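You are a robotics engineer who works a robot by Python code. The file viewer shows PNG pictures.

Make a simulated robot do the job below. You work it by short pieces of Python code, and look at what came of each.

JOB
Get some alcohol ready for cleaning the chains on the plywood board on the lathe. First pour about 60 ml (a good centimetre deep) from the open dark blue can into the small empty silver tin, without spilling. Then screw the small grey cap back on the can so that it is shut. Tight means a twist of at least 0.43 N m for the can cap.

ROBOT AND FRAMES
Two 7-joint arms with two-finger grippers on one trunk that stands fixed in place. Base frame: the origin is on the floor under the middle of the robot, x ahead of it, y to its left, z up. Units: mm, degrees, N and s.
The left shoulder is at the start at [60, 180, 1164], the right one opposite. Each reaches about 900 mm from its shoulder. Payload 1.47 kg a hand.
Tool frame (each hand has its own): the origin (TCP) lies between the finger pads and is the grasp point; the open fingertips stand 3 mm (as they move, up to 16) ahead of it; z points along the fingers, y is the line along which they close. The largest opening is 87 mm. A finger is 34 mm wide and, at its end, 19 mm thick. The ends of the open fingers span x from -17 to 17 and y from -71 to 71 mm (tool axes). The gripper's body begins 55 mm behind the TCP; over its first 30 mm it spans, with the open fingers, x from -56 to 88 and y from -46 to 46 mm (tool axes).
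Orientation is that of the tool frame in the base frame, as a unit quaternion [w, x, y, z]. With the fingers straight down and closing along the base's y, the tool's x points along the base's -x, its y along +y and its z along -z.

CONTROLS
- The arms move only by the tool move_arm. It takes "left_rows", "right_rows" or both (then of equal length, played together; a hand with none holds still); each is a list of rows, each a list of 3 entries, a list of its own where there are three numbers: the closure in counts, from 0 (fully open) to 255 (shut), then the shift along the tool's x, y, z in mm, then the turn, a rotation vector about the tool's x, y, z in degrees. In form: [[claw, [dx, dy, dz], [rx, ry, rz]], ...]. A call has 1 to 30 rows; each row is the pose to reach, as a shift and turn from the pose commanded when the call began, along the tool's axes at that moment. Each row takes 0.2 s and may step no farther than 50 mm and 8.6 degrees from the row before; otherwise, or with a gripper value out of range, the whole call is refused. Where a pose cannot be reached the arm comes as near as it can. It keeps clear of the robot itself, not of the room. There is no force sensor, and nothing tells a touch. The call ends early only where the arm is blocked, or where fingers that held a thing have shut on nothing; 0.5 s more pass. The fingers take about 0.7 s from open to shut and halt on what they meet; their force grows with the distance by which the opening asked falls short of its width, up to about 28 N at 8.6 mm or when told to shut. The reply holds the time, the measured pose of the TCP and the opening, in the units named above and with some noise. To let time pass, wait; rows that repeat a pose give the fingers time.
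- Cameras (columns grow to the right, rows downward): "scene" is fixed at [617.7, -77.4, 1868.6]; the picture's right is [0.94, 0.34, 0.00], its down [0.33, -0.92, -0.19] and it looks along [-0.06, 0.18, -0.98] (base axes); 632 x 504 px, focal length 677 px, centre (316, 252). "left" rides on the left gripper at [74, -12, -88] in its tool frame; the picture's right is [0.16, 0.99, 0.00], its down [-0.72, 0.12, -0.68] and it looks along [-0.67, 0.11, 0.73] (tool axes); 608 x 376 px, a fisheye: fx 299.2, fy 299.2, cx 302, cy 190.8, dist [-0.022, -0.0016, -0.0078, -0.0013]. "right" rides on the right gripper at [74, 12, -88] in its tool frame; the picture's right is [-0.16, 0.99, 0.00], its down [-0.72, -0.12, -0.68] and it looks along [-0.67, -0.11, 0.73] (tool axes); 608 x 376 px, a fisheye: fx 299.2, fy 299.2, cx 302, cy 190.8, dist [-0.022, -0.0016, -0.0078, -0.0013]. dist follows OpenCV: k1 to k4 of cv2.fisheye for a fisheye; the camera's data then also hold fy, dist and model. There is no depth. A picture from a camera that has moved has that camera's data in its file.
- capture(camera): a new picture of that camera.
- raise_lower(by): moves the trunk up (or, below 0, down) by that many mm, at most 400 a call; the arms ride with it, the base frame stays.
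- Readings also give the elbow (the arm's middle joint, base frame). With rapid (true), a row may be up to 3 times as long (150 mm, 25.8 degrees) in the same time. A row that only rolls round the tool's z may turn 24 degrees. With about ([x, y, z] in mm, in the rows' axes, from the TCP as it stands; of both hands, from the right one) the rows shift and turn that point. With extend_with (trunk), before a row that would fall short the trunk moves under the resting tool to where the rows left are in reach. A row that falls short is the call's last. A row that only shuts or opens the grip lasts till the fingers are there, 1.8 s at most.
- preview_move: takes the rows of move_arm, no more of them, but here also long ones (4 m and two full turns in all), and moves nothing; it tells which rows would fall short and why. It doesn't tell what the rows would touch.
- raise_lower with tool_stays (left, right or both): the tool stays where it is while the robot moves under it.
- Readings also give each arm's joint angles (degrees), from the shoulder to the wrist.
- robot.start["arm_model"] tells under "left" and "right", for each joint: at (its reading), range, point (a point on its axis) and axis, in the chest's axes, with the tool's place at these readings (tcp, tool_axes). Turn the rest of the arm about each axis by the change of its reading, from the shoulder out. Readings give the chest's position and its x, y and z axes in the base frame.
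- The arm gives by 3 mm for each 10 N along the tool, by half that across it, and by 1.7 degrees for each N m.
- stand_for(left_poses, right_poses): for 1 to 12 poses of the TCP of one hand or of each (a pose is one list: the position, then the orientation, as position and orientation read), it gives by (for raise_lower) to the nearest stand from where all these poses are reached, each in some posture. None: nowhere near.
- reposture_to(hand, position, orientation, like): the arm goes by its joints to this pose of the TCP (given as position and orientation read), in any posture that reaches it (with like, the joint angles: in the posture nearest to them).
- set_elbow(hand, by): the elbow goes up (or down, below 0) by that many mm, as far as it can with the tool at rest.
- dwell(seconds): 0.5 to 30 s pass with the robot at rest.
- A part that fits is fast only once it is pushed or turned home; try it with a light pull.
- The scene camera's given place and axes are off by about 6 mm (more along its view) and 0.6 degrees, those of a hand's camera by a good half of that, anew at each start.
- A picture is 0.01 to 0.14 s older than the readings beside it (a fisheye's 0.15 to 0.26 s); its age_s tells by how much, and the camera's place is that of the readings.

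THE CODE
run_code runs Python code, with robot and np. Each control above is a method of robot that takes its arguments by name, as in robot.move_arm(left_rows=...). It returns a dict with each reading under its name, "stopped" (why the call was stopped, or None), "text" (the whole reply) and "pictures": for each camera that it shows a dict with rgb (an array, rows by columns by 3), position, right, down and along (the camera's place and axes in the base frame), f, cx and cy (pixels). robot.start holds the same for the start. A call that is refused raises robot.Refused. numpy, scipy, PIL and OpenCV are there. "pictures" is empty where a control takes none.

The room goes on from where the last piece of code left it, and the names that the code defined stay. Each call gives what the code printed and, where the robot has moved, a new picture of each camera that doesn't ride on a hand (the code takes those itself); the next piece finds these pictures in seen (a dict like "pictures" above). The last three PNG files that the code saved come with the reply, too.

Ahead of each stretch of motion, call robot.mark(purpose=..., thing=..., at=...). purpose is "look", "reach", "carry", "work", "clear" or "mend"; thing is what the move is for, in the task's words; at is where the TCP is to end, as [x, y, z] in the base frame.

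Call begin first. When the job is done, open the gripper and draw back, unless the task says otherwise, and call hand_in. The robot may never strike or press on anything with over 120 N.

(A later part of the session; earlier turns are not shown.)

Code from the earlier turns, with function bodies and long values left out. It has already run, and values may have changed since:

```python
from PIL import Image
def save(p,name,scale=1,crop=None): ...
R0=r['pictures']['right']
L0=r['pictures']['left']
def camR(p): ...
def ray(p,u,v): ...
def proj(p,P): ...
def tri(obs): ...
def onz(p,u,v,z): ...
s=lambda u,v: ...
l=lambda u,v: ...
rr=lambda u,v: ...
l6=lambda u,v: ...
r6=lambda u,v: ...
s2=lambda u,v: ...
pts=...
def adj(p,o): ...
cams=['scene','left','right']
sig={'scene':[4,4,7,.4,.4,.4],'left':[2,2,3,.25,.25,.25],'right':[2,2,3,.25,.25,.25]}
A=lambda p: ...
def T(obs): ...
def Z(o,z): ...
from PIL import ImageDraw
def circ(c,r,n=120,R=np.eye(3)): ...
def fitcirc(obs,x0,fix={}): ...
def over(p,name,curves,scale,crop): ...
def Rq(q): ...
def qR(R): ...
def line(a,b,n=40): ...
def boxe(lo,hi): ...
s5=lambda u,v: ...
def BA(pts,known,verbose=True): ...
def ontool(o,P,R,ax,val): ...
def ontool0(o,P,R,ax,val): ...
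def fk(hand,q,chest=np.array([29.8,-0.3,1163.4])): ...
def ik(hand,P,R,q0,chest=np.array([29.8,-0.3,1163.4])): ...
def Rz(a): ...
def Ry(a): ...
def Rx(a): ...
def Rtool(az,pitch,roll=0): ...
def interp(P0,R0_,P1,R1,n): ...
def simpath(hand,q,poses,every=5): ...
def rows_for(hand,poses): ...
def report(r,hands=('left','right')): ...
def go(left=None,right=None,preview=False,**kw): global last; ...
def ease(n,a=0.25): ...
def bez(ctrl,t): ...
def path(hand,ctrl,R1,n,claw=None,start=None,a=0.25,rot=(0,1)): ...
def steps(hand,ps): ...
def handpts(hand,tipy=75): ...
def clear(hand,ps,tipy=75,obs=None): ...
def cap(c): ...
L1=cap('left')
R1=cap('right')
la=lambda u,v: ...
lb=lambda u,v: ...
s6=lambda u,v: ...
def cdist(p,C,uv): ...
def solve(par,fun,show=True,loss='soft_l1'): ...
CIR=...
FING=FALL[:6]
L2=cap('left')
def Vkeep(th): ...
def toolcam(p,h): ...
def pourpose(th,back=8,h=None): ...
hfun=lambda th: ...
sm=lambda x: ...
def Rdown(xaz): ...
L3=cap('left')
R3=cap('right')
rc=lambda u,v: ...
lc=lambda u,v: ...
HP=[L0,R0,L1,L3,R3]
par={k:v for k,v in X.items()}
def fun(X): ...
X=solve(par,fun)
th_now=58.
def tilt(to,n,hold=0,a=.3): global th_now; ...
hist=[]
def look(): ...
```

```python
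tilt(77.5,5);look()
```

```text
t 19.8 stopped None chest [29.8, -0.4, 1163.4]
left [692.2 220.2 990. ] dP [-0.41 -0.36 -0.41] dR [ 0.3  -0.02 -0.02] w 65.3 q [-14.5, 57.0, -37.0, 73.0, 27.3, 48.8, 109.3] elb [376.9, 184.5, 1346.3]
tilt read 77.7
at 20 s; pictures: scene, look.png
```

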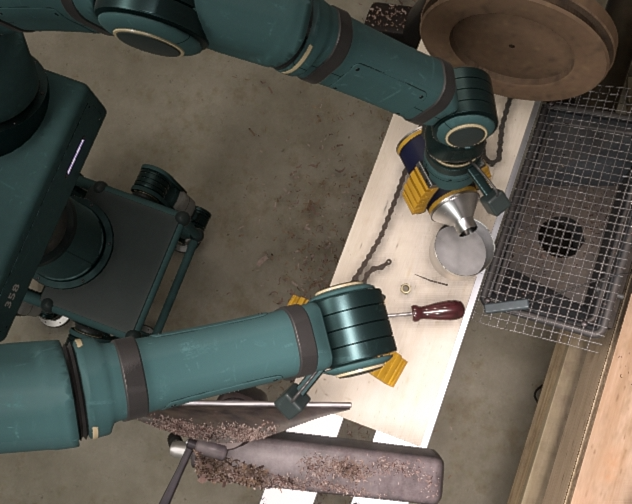

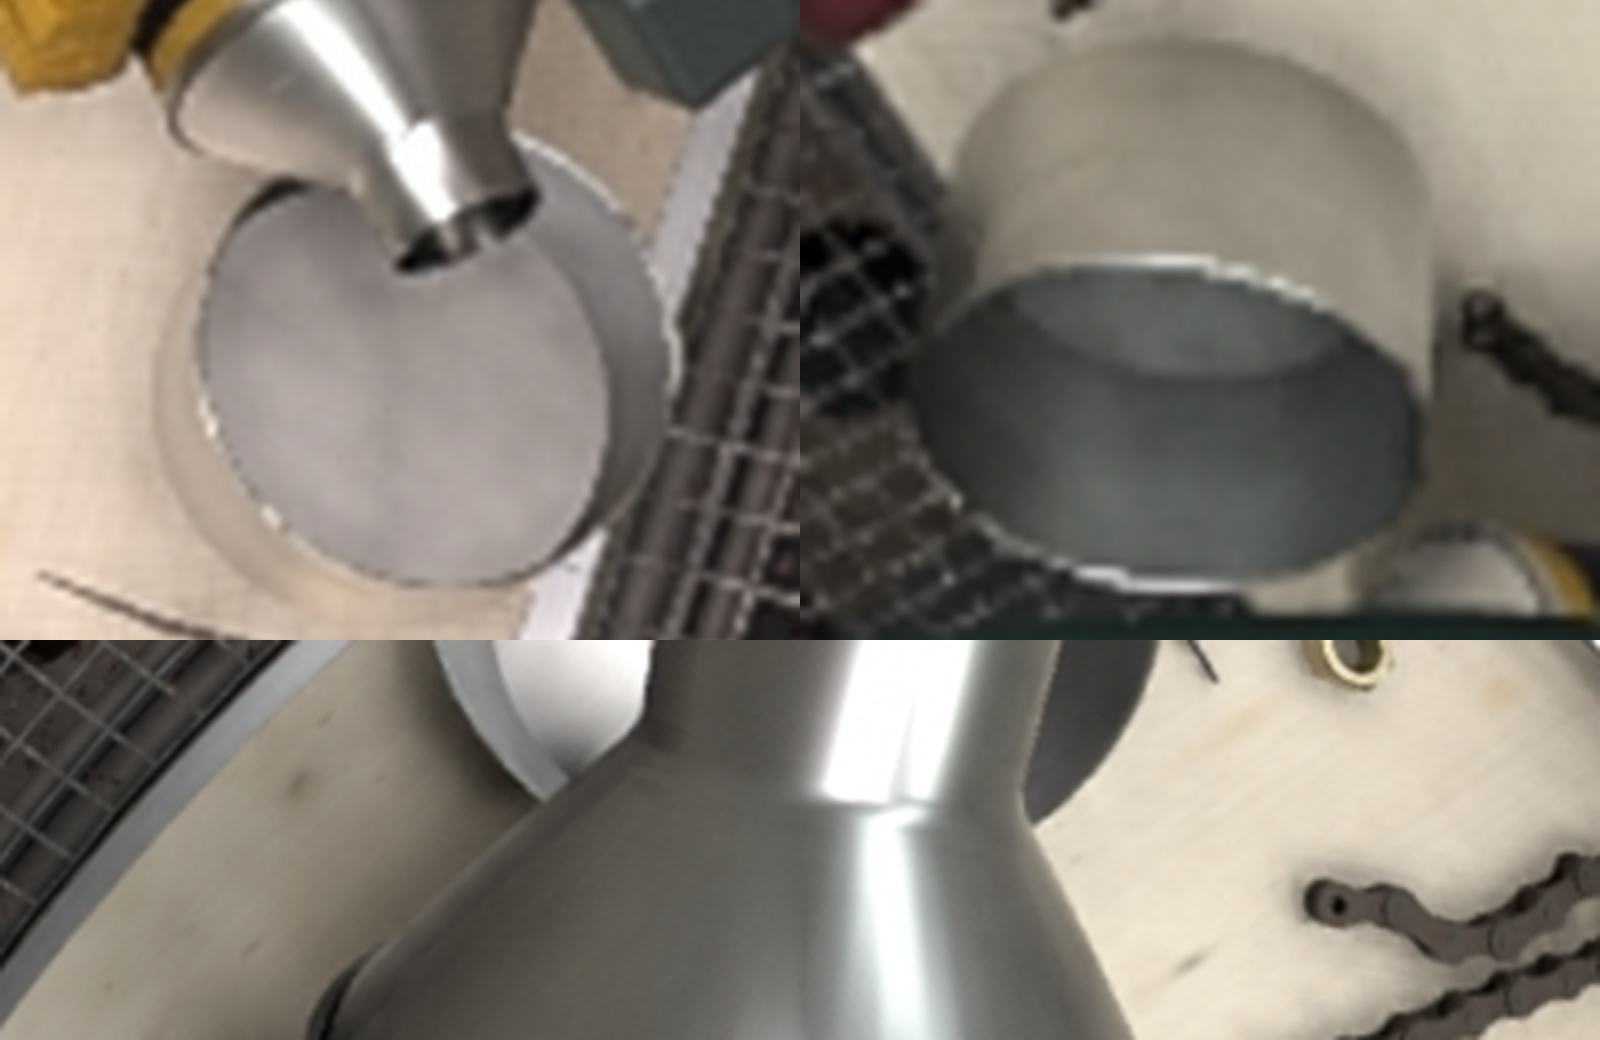

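```python
tilt(80.5,5);look()
```

```text
t 21.8 stopped None chest [29.9, -0.3, 1163.4]
left [692.  219.  991.8] dP [-0.69 -1.47  0.07] dR [-0.05 -0.11  0.05] w 64.6 q [-15.5, 58.4, -38.7, 70.9, 25.7, 51.6, 111.8] elb [377.9, 175.7, 1339.0]
tilt read 80.39
at 22 s; pictures: scene, look.png
```

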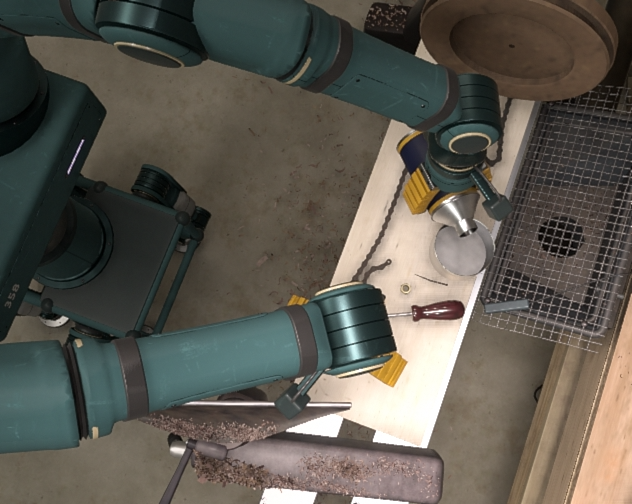

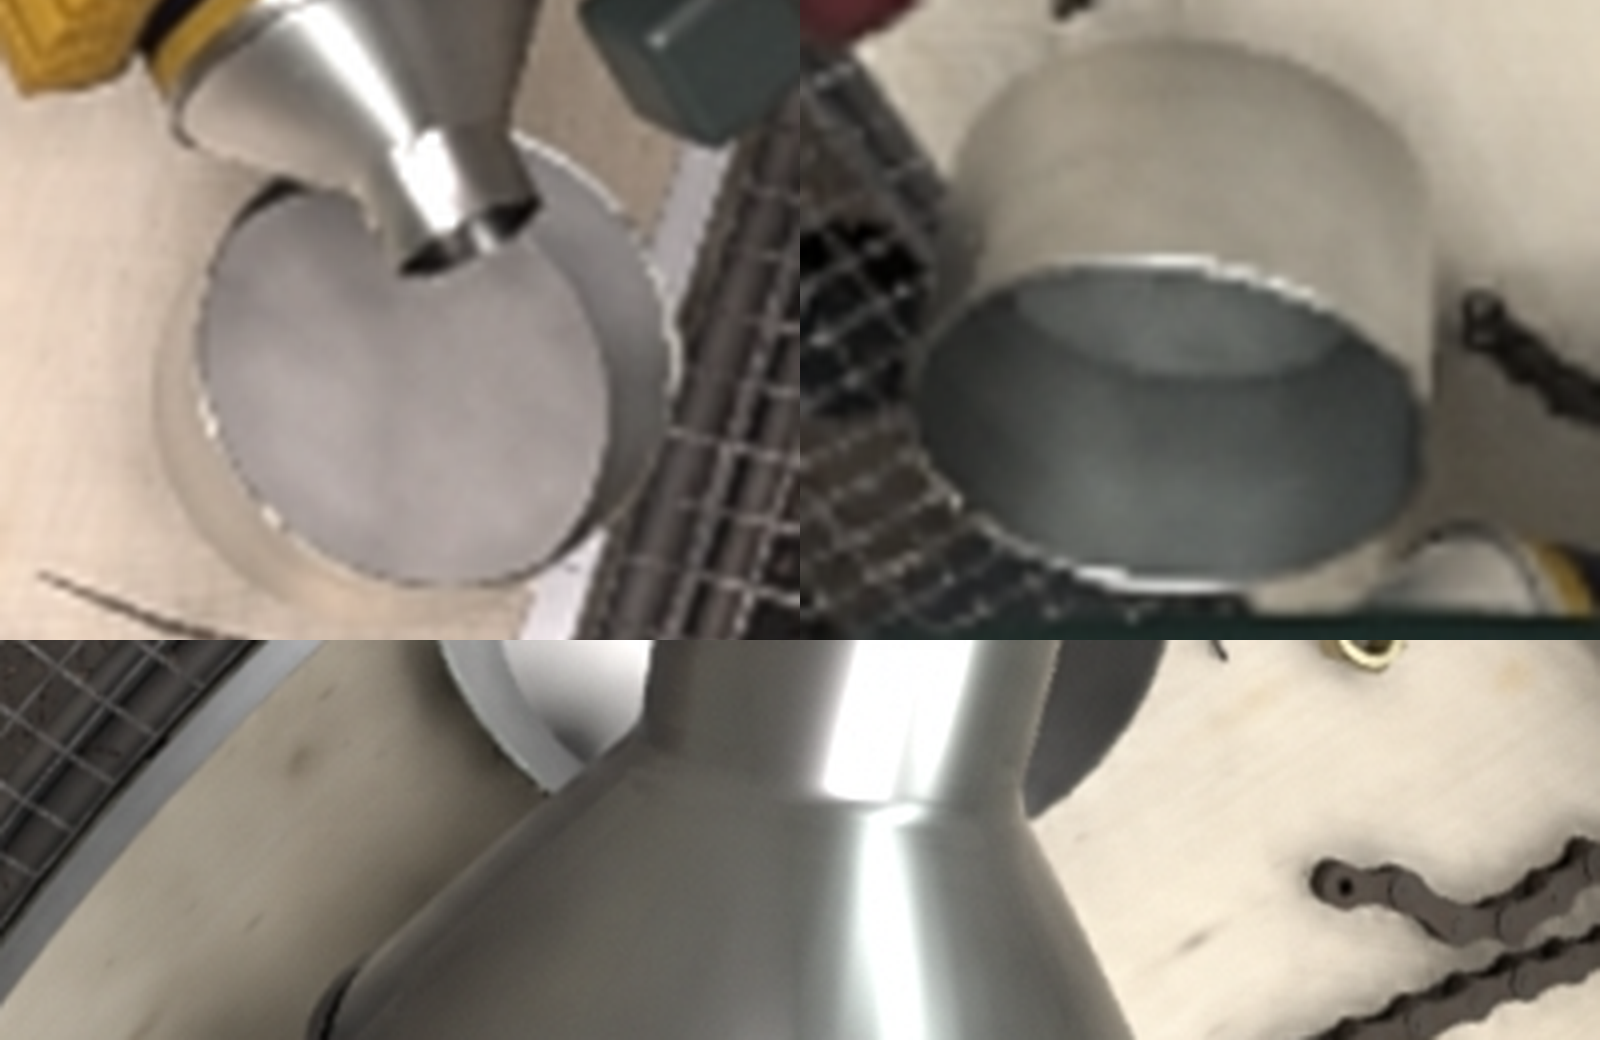

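```python
save(hist[-1][1],'l.png',2)
def stretch(a,lo=None,hi=None):
    a=a.astype(float);lo=np.percentile(a,2) if lo is None else lo;hi=np.percentile(a,98) if hi is None else hi
    return np.clip((a-lo)/(hi-lo)*255,0,255).astype(np.uint8)
im=Image.new('RGB',(1600,900))
for i,(t,Lx,Sx,Rx_) in enumerate(hist[-4:]):
    a=Sx['rgb'].astype(float);ref=a[345:370,380:420].mean((0,1)) if 0 else a[215:245,385:395].mean((0,1))
    b=Rx_['rgb'].astype(float);rb_=b[60:100,200:240].mean((0,1))
    print(t,(a[250:268,452:478].mean((0,1))/ref*100),(b[216:224,253:273].mean((0,1))/rb_*100))
    im.paste(Image.fromarray(stretch(a[215:280,430:495]/ref,.5,1.1)).resize((400,400),Image.BICUBIC),(400*i,0))
    im.paste(Image.fromarray(stretch(b[205:260,228:296]/rb_,.15,.6)).resize((400,330),Image.BICUBIC),(400*i,420))
im.save('c.png')
```

```text
70 [ 90.37  93.96 100.92] [47.93 52.   55.  ]
74 [ 90.54  94.18 101.2 ] [47.08 50.83 53.94]
77.5 [ 90.66  94.24 101.29] [47.04 51.02 53.96]
80.5 [ 90.59  94.34 101.33] [47.32 51.26 54.2 ]
at 22 s; pictures: l.png, c.png
```

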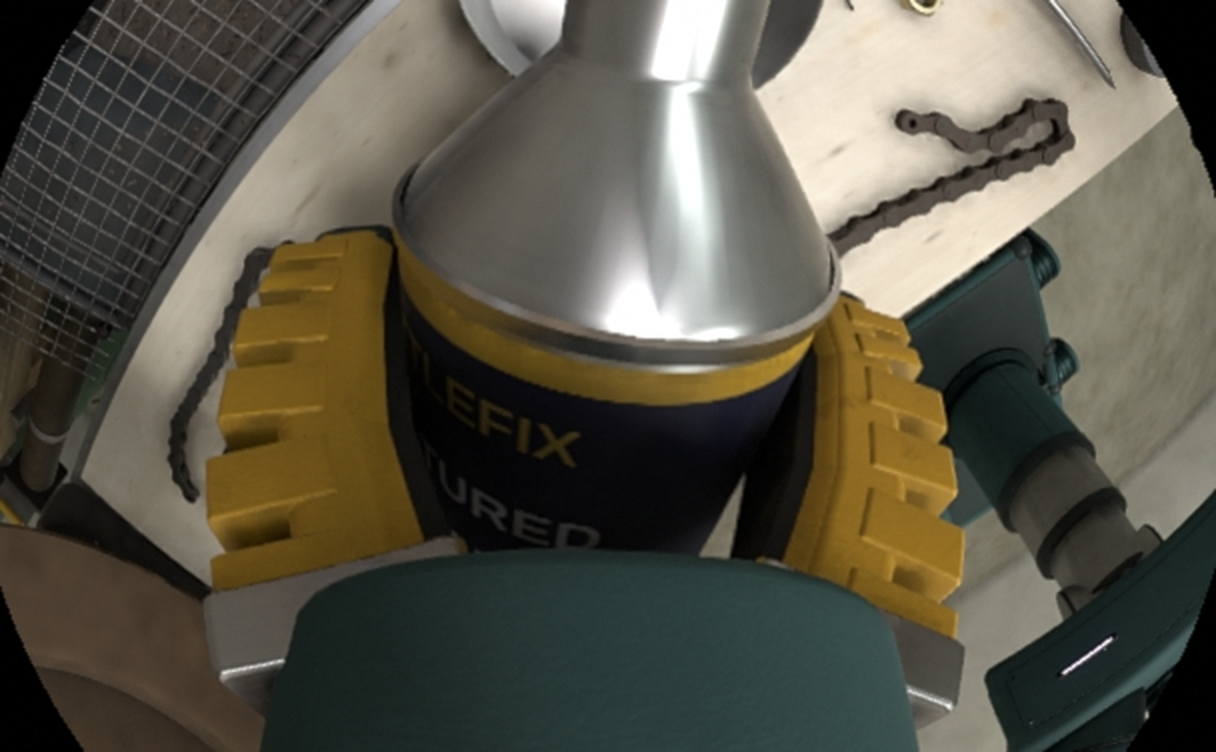

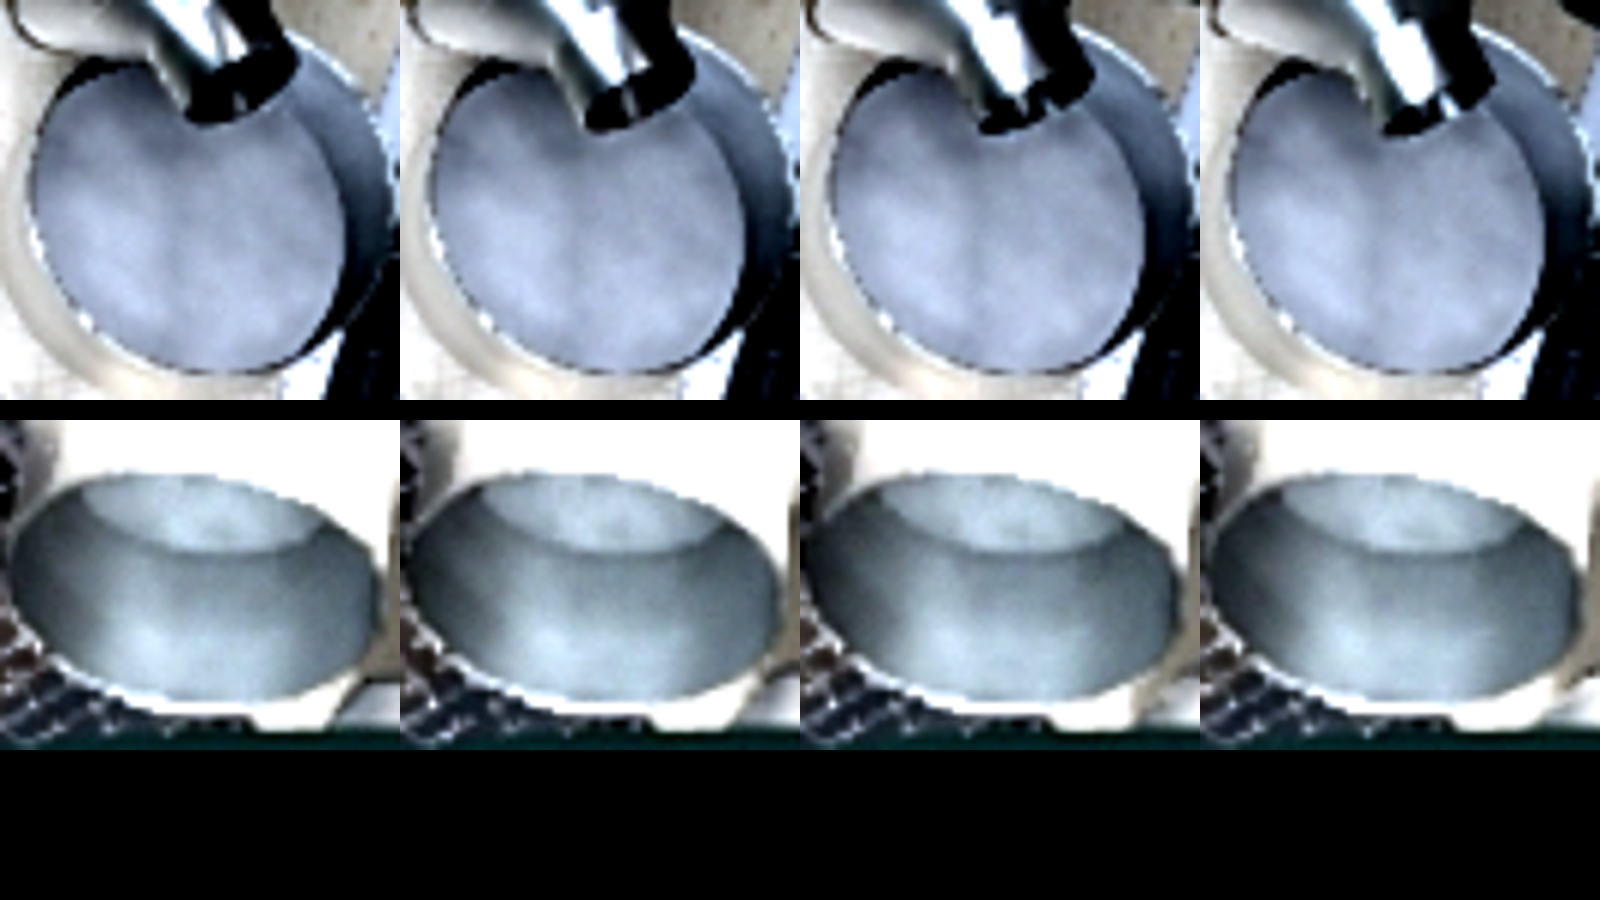

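```python
def vals():
    t,Lx,Sx,Rx_=hist[-1];a=Sx['rgb'].astype(float);ref=a[215:245,385:395].mean((0,1));b=Rx_['rgb'].astype(float);rb_=b[60:100,200:240].mean((0,1))
    print(t,(a[250:268,452:478].mean((0,1))/ref*100),(b[216:224,253:273].mean((0,1))/rb_*100))
tilt(83.5,5);look();vals()
```

```text
t 23.8 stopped None chest [30.1, -0.2, 1163.3]
left [692.8 220.1 992.5] dP [-0.1  -0.15 -0.8 ] dR [-0.03 -0.24 -0.01] w 64.6 q [-16.5, 59.9, -40.4, 68.9, 24.0, 54.2, 113.9] elb [384.5, 166.9, 1333.0]
tilt read 83.31
83.5 [ 90.8   94.54 101.56] [47.61 51.5  54.6 ]
at 24 s; pictures: scene, look.png
```

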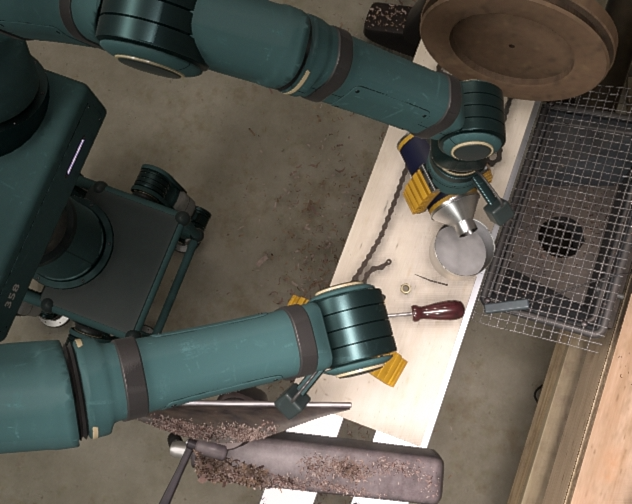

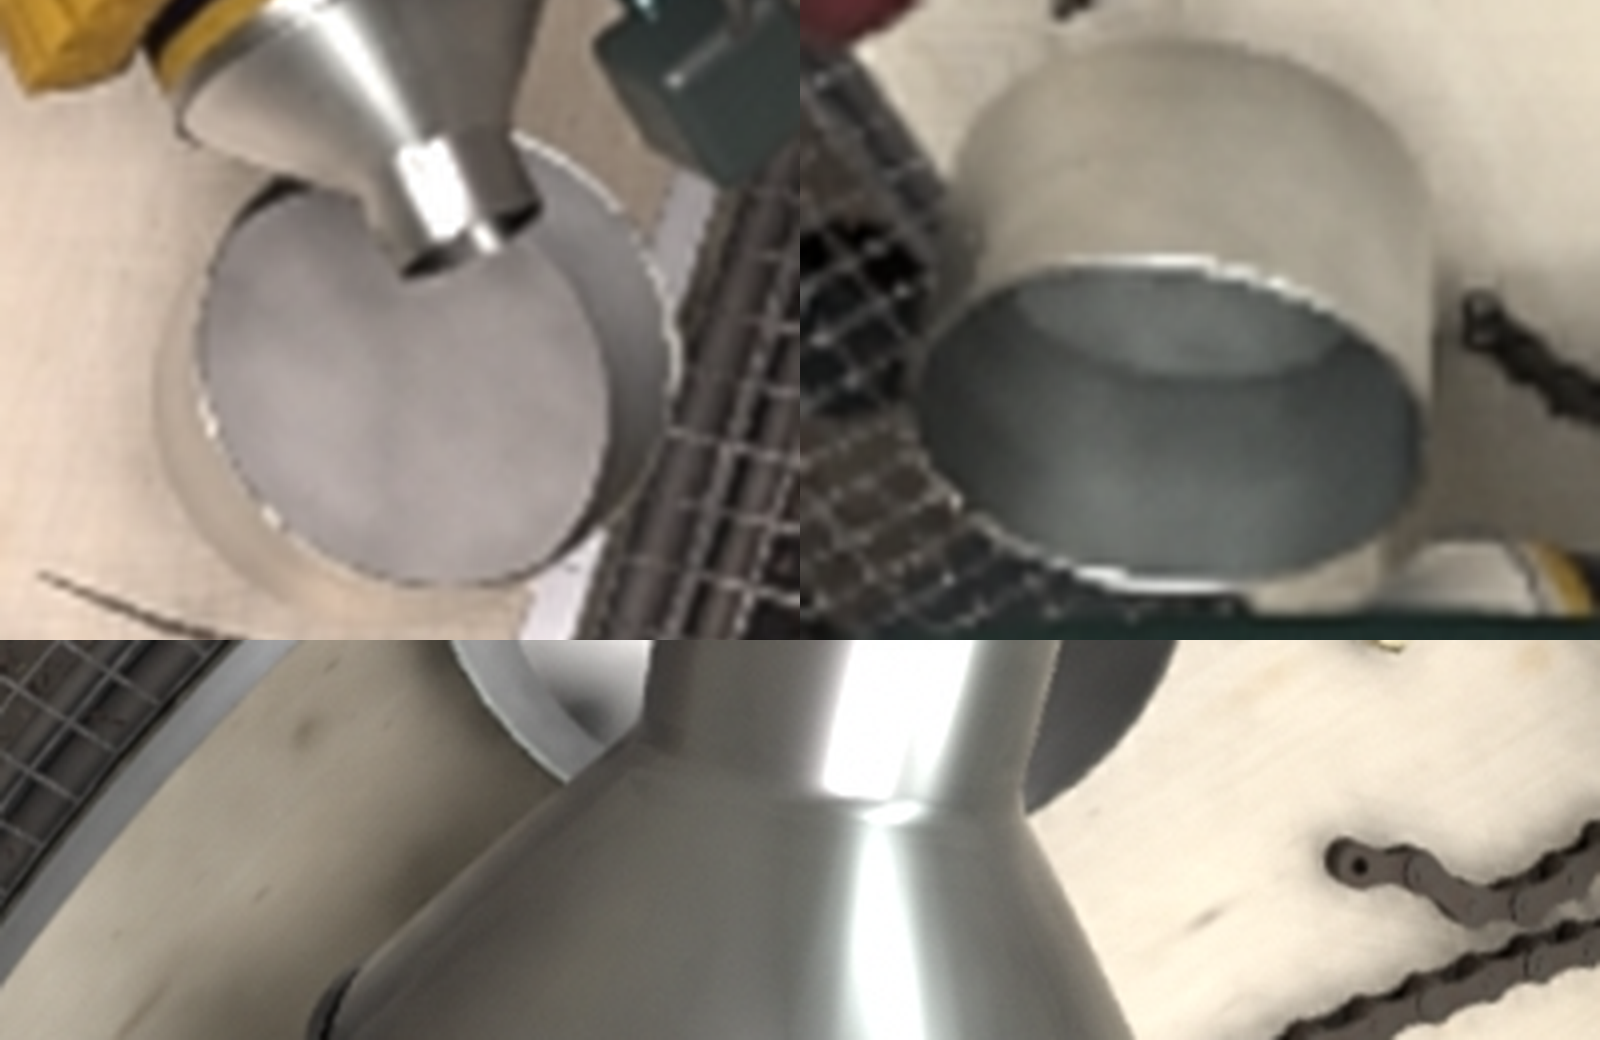

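```python
tilt(86.5,5);look();vals()
```

```text
t 25.7 stopped None chest [29.9, -0.3, 1163.4]
left [692.8 219.8 994.7] dP [-0.43 -0.09  0.01] dR [ 0.03 -0.27 -0.07] w 64.6 q [-17.3, 61.4, -41.9, 66.7, 22.4, 57.1, 116.1] elb [384.3, 161.7, 1329.5]
tilt read 86.34
86.5 [ 90.16  93.86 100.85] [48.17 52.06 55.14]
at 26 s; pictures: scene, look.png
```

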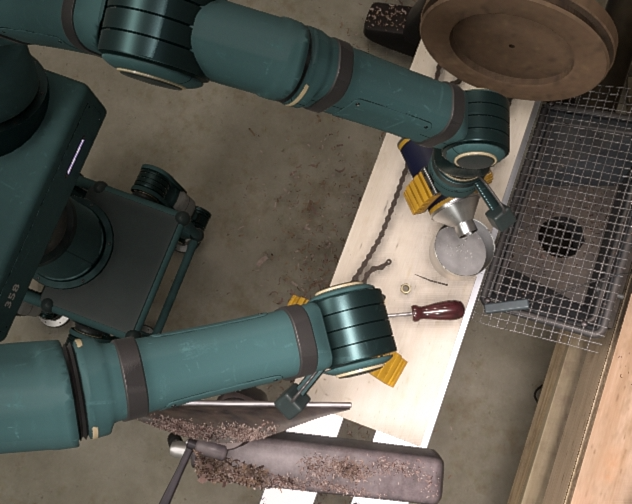

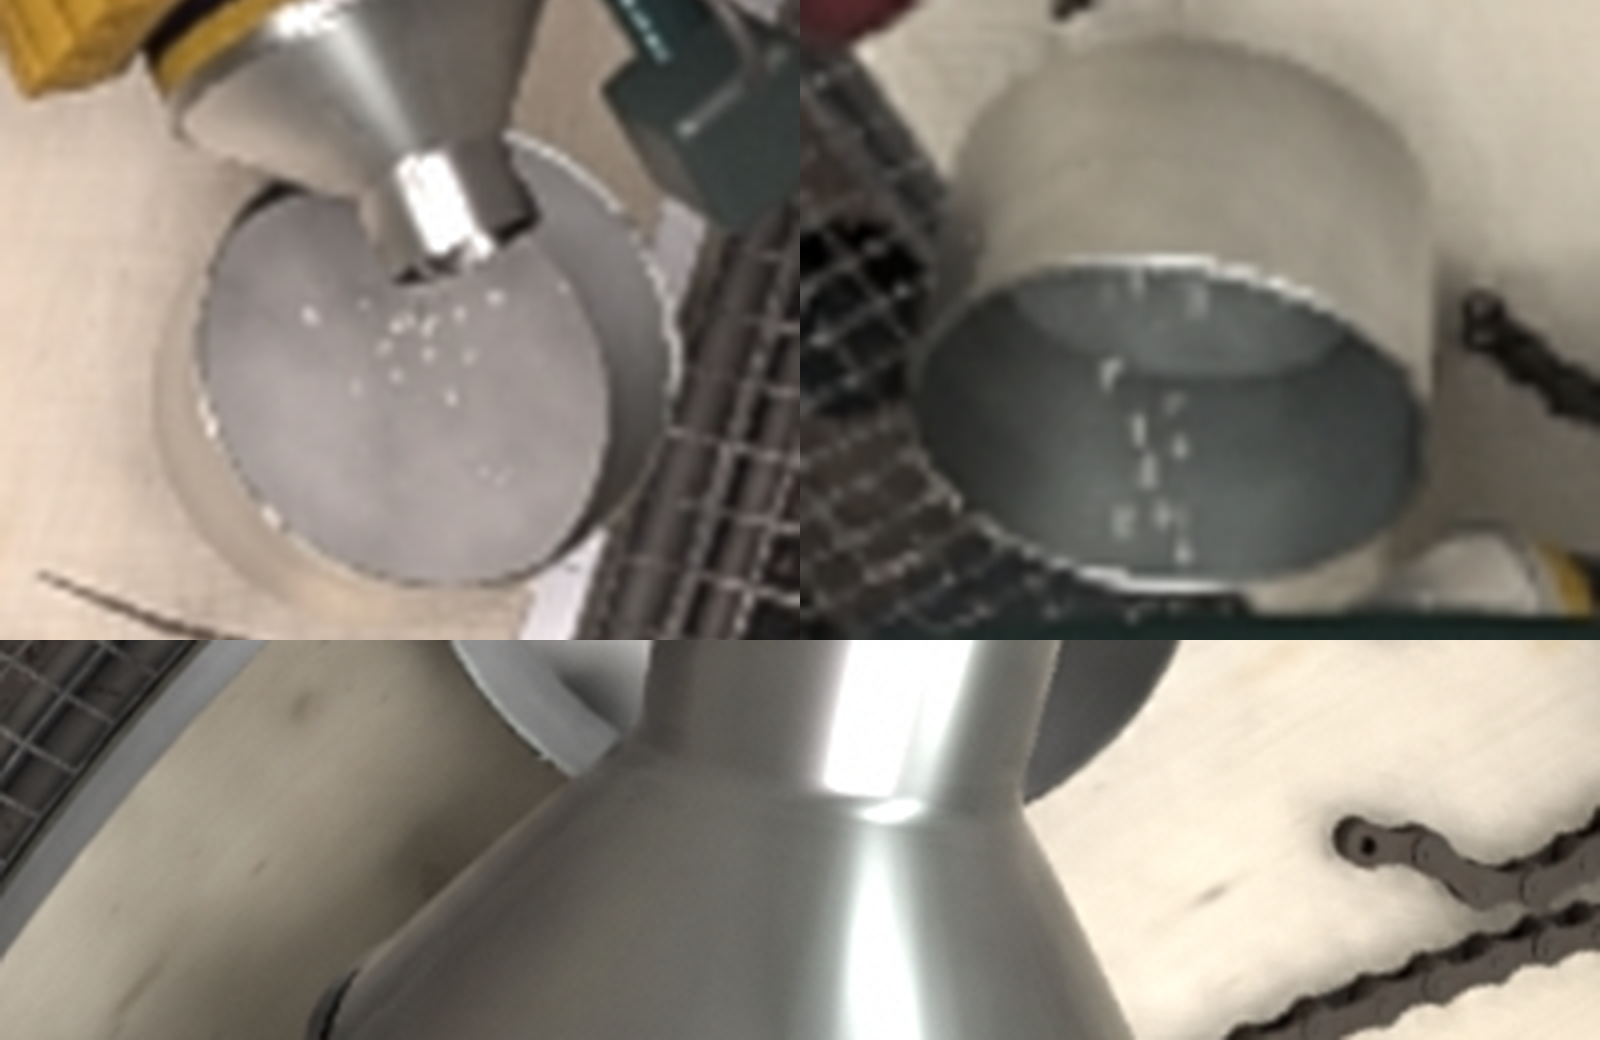

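```python
look();vals()
def cmp(idx):
    im=Image.new('RGB',(1600,1000));w=1600//len(idx)
    for i,j in enumerate(idx):
        t,Lx,Sx,Rx_=hist[j]
        a=Sx['rgb'].astype(float);ref=a[215:245,385:395].mean((0,1));b=Rx_['rgb'].astype(float);rb_=b[60:100,200:240].mean((0,1))
        im.paste(Image.fromarray(stretch(a[215:280,430:495]/ref,.5,1.2)).resize((520,520),Image.BICUBIC),(w*i,0))
        im.paste(Image.fromarray(stretch(b[205:260,229:295]/rb_,.15,.7)).resize((528,440),Image.BICUBIC),(w*i,540))
    im.save('c.png')
cmp([-3,-2,-1])
```

```text
86.5 [ 89.79  94.12 101.23] [50.65 54.34 57.51]
at 31 s; pictures: look.png, c.png
```

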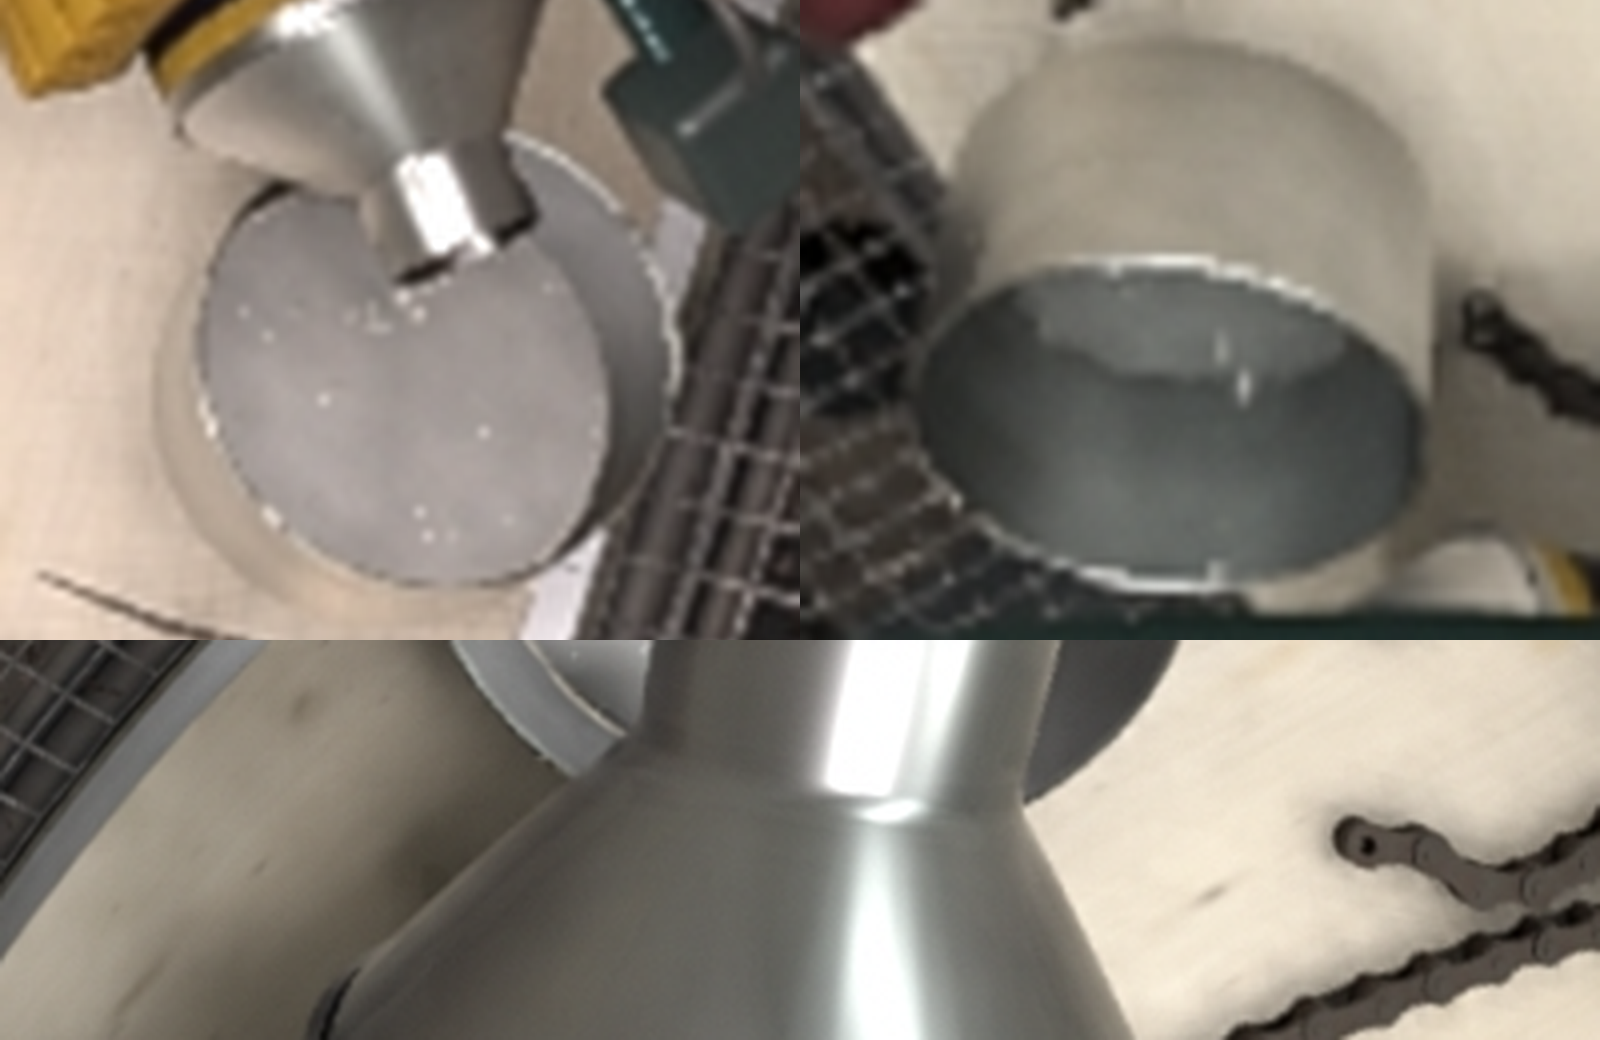

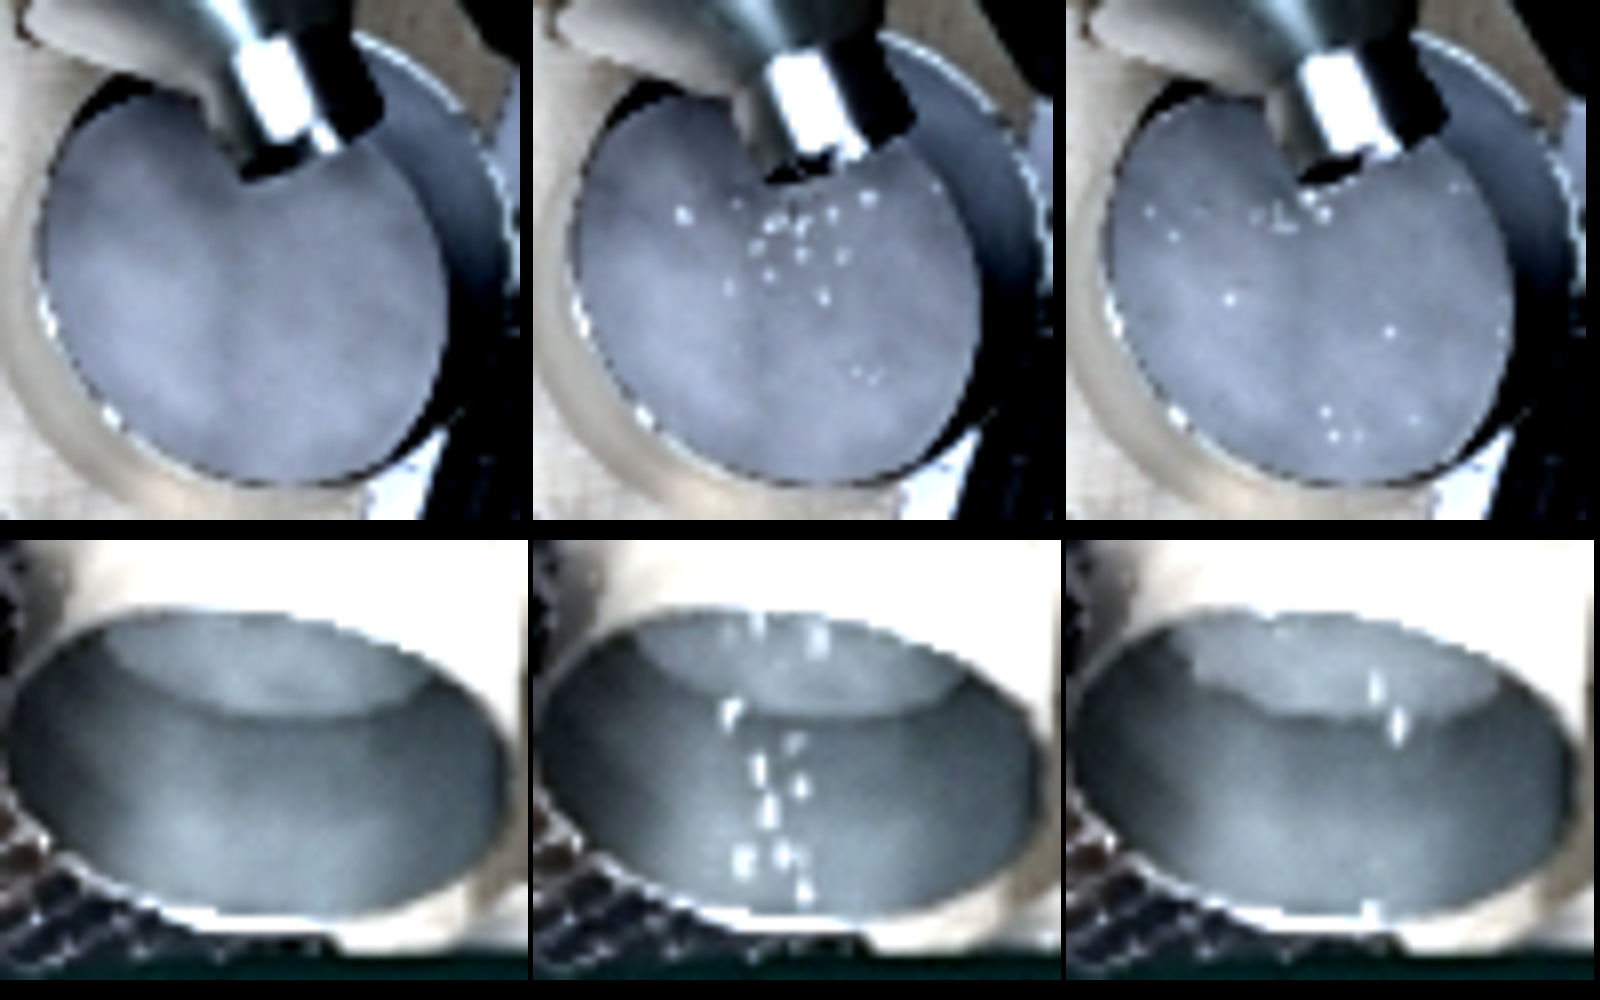

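```python
from scipy.ndimage import map_coordinates
look()
def unwrap(p,a0,a1,z0=-8,z1=56,c=None):
    c=X['tin'] if c is None else c
    aa=np.radians(np.linspace(a0,a1,100));zz=np.arange(z1,z0,-.25)+902.5
    P=np.stack(np.broadcast_arrays(c[0]+41.4*np.cos(aa)[None],c[1]+41.4*np.sin(aa)[None],zz[:,None]),-1)
    q=proj(A(p),P.reshape(-1,3))-.5
    return np.stack([map_coordinates(p['rgb'][...,k].astype(float),[q[:,1],q[:,0]],order=3) for k in range(3)],-1).reshape(len(zz),100,3),zz-902.5
def walls(idx):
    im=Image.new('RGB',(400*len(idx),1400));d=ImageDraw.Draw(im)
    for i,j in enumerate(idx):
        t,Lx,Sx,Rx_=hist[j]
        for k,(p,a0,a1,lo,hi) in enumerate(((Lx,40,115,40,200),(Rx_,10,120,45,135))):
            u,zz=unwrap(p,a0,a1);im.paste(Image.fromarray(stretch(u,lo,hi)).resize((370,512)),(400*i+30,520*k))
            for z in range(-5,56,5): d.text((400*i+2,520*k+(56-z)*8-5),str(z)+' -',fill=(255,255,0))
        im.paste(Image.fromarray(Lx['rgb']).crop((232,0,288,45)).resize((392,315),Image.LANCZOS),(400*i,1050))
    im.save('c.png')
walls([-3,-2,-1])
```

```text
at 35 s; pictures: look.png, c.png
```

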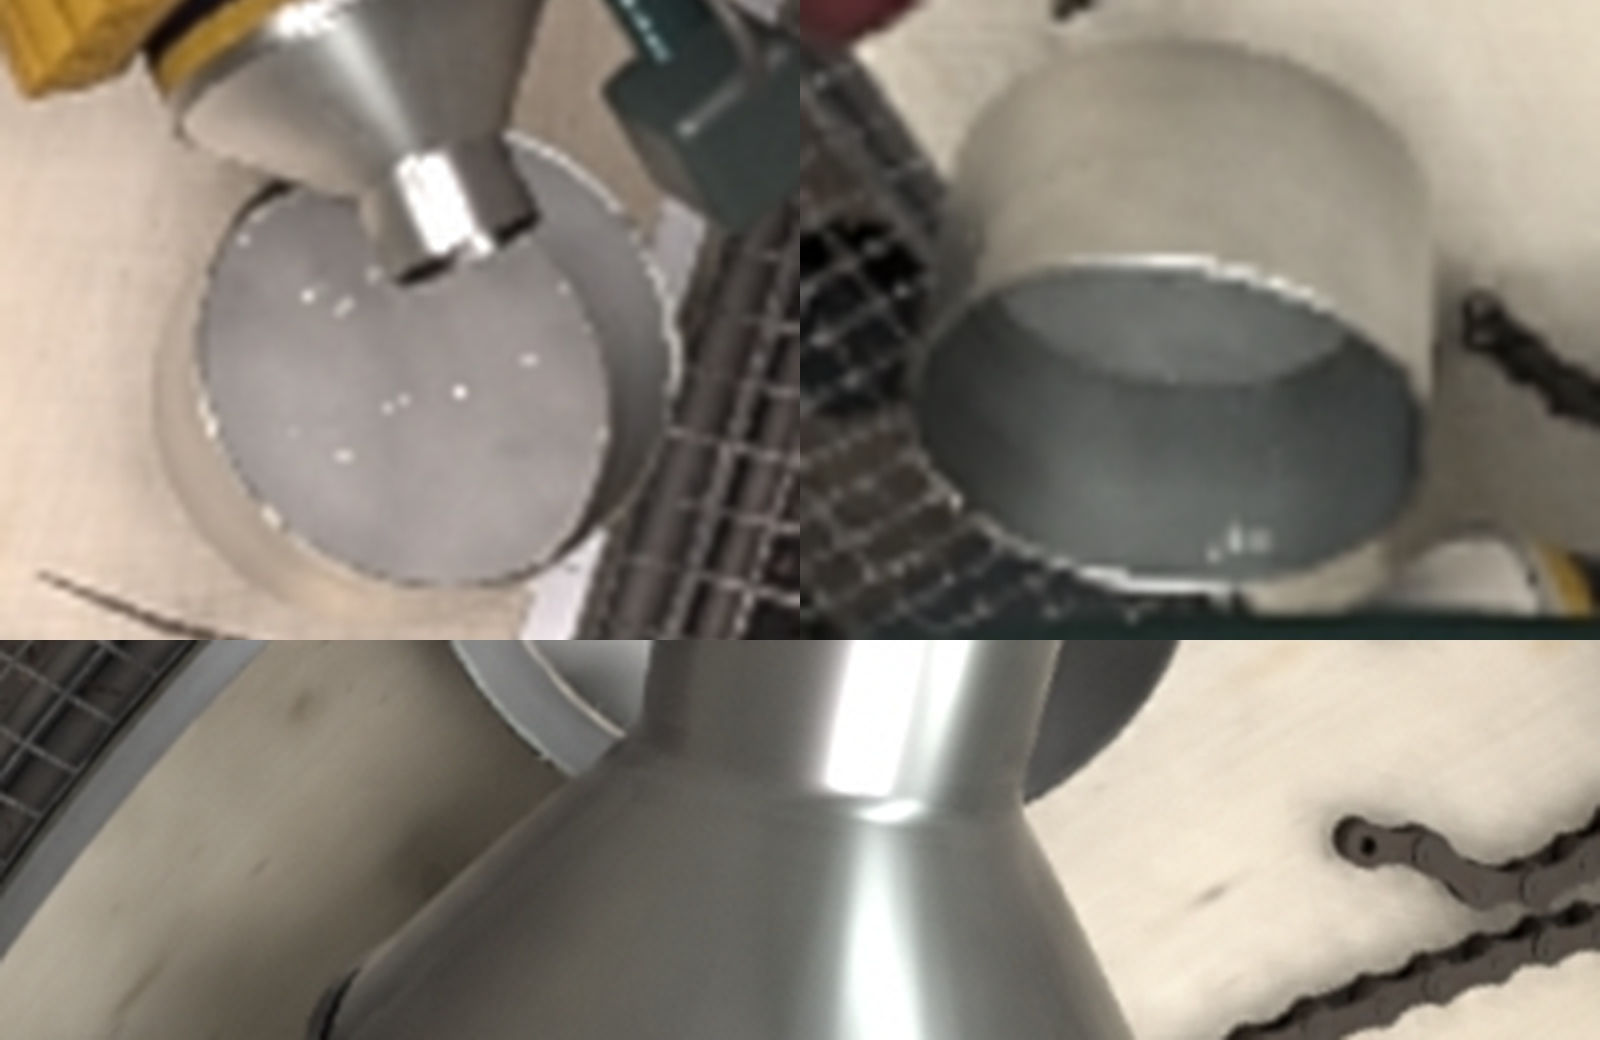

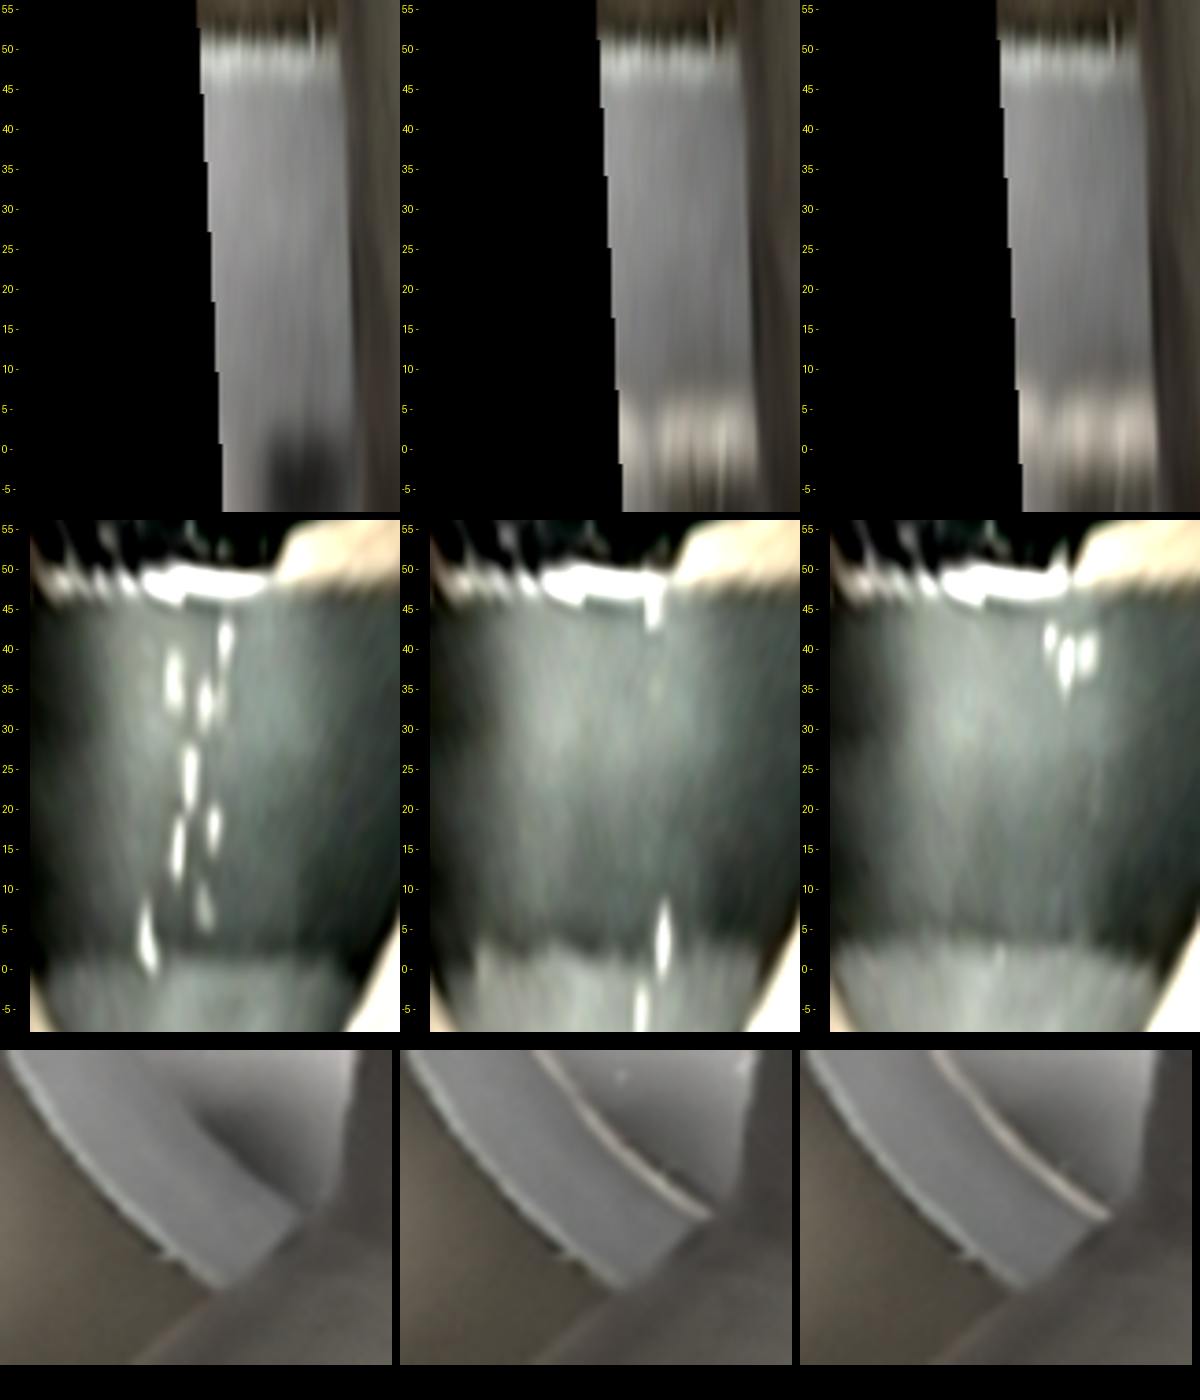

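```python
tilt(88.6,4);last=robot.dwell(seconds=3);print(last['time_s']);look();walls([-4,-2,-1])
```

```text
t 36.1 stopped None chest [30.1, -0.3, 1163.3]
left [693.8 219.5 996.4] dP [ 0.25 -0.05  0.86] dR [-0.11  0.07 -0.03] w 64.6 q [-17.6, 62.6, -42.8, 64.6, 21.4, 59.6, 117.5] elb [387.8, 155.8, 1321.6]
tilt read 88.57
39.2
at 40 s; pictures: scene, look.png, c.png
```

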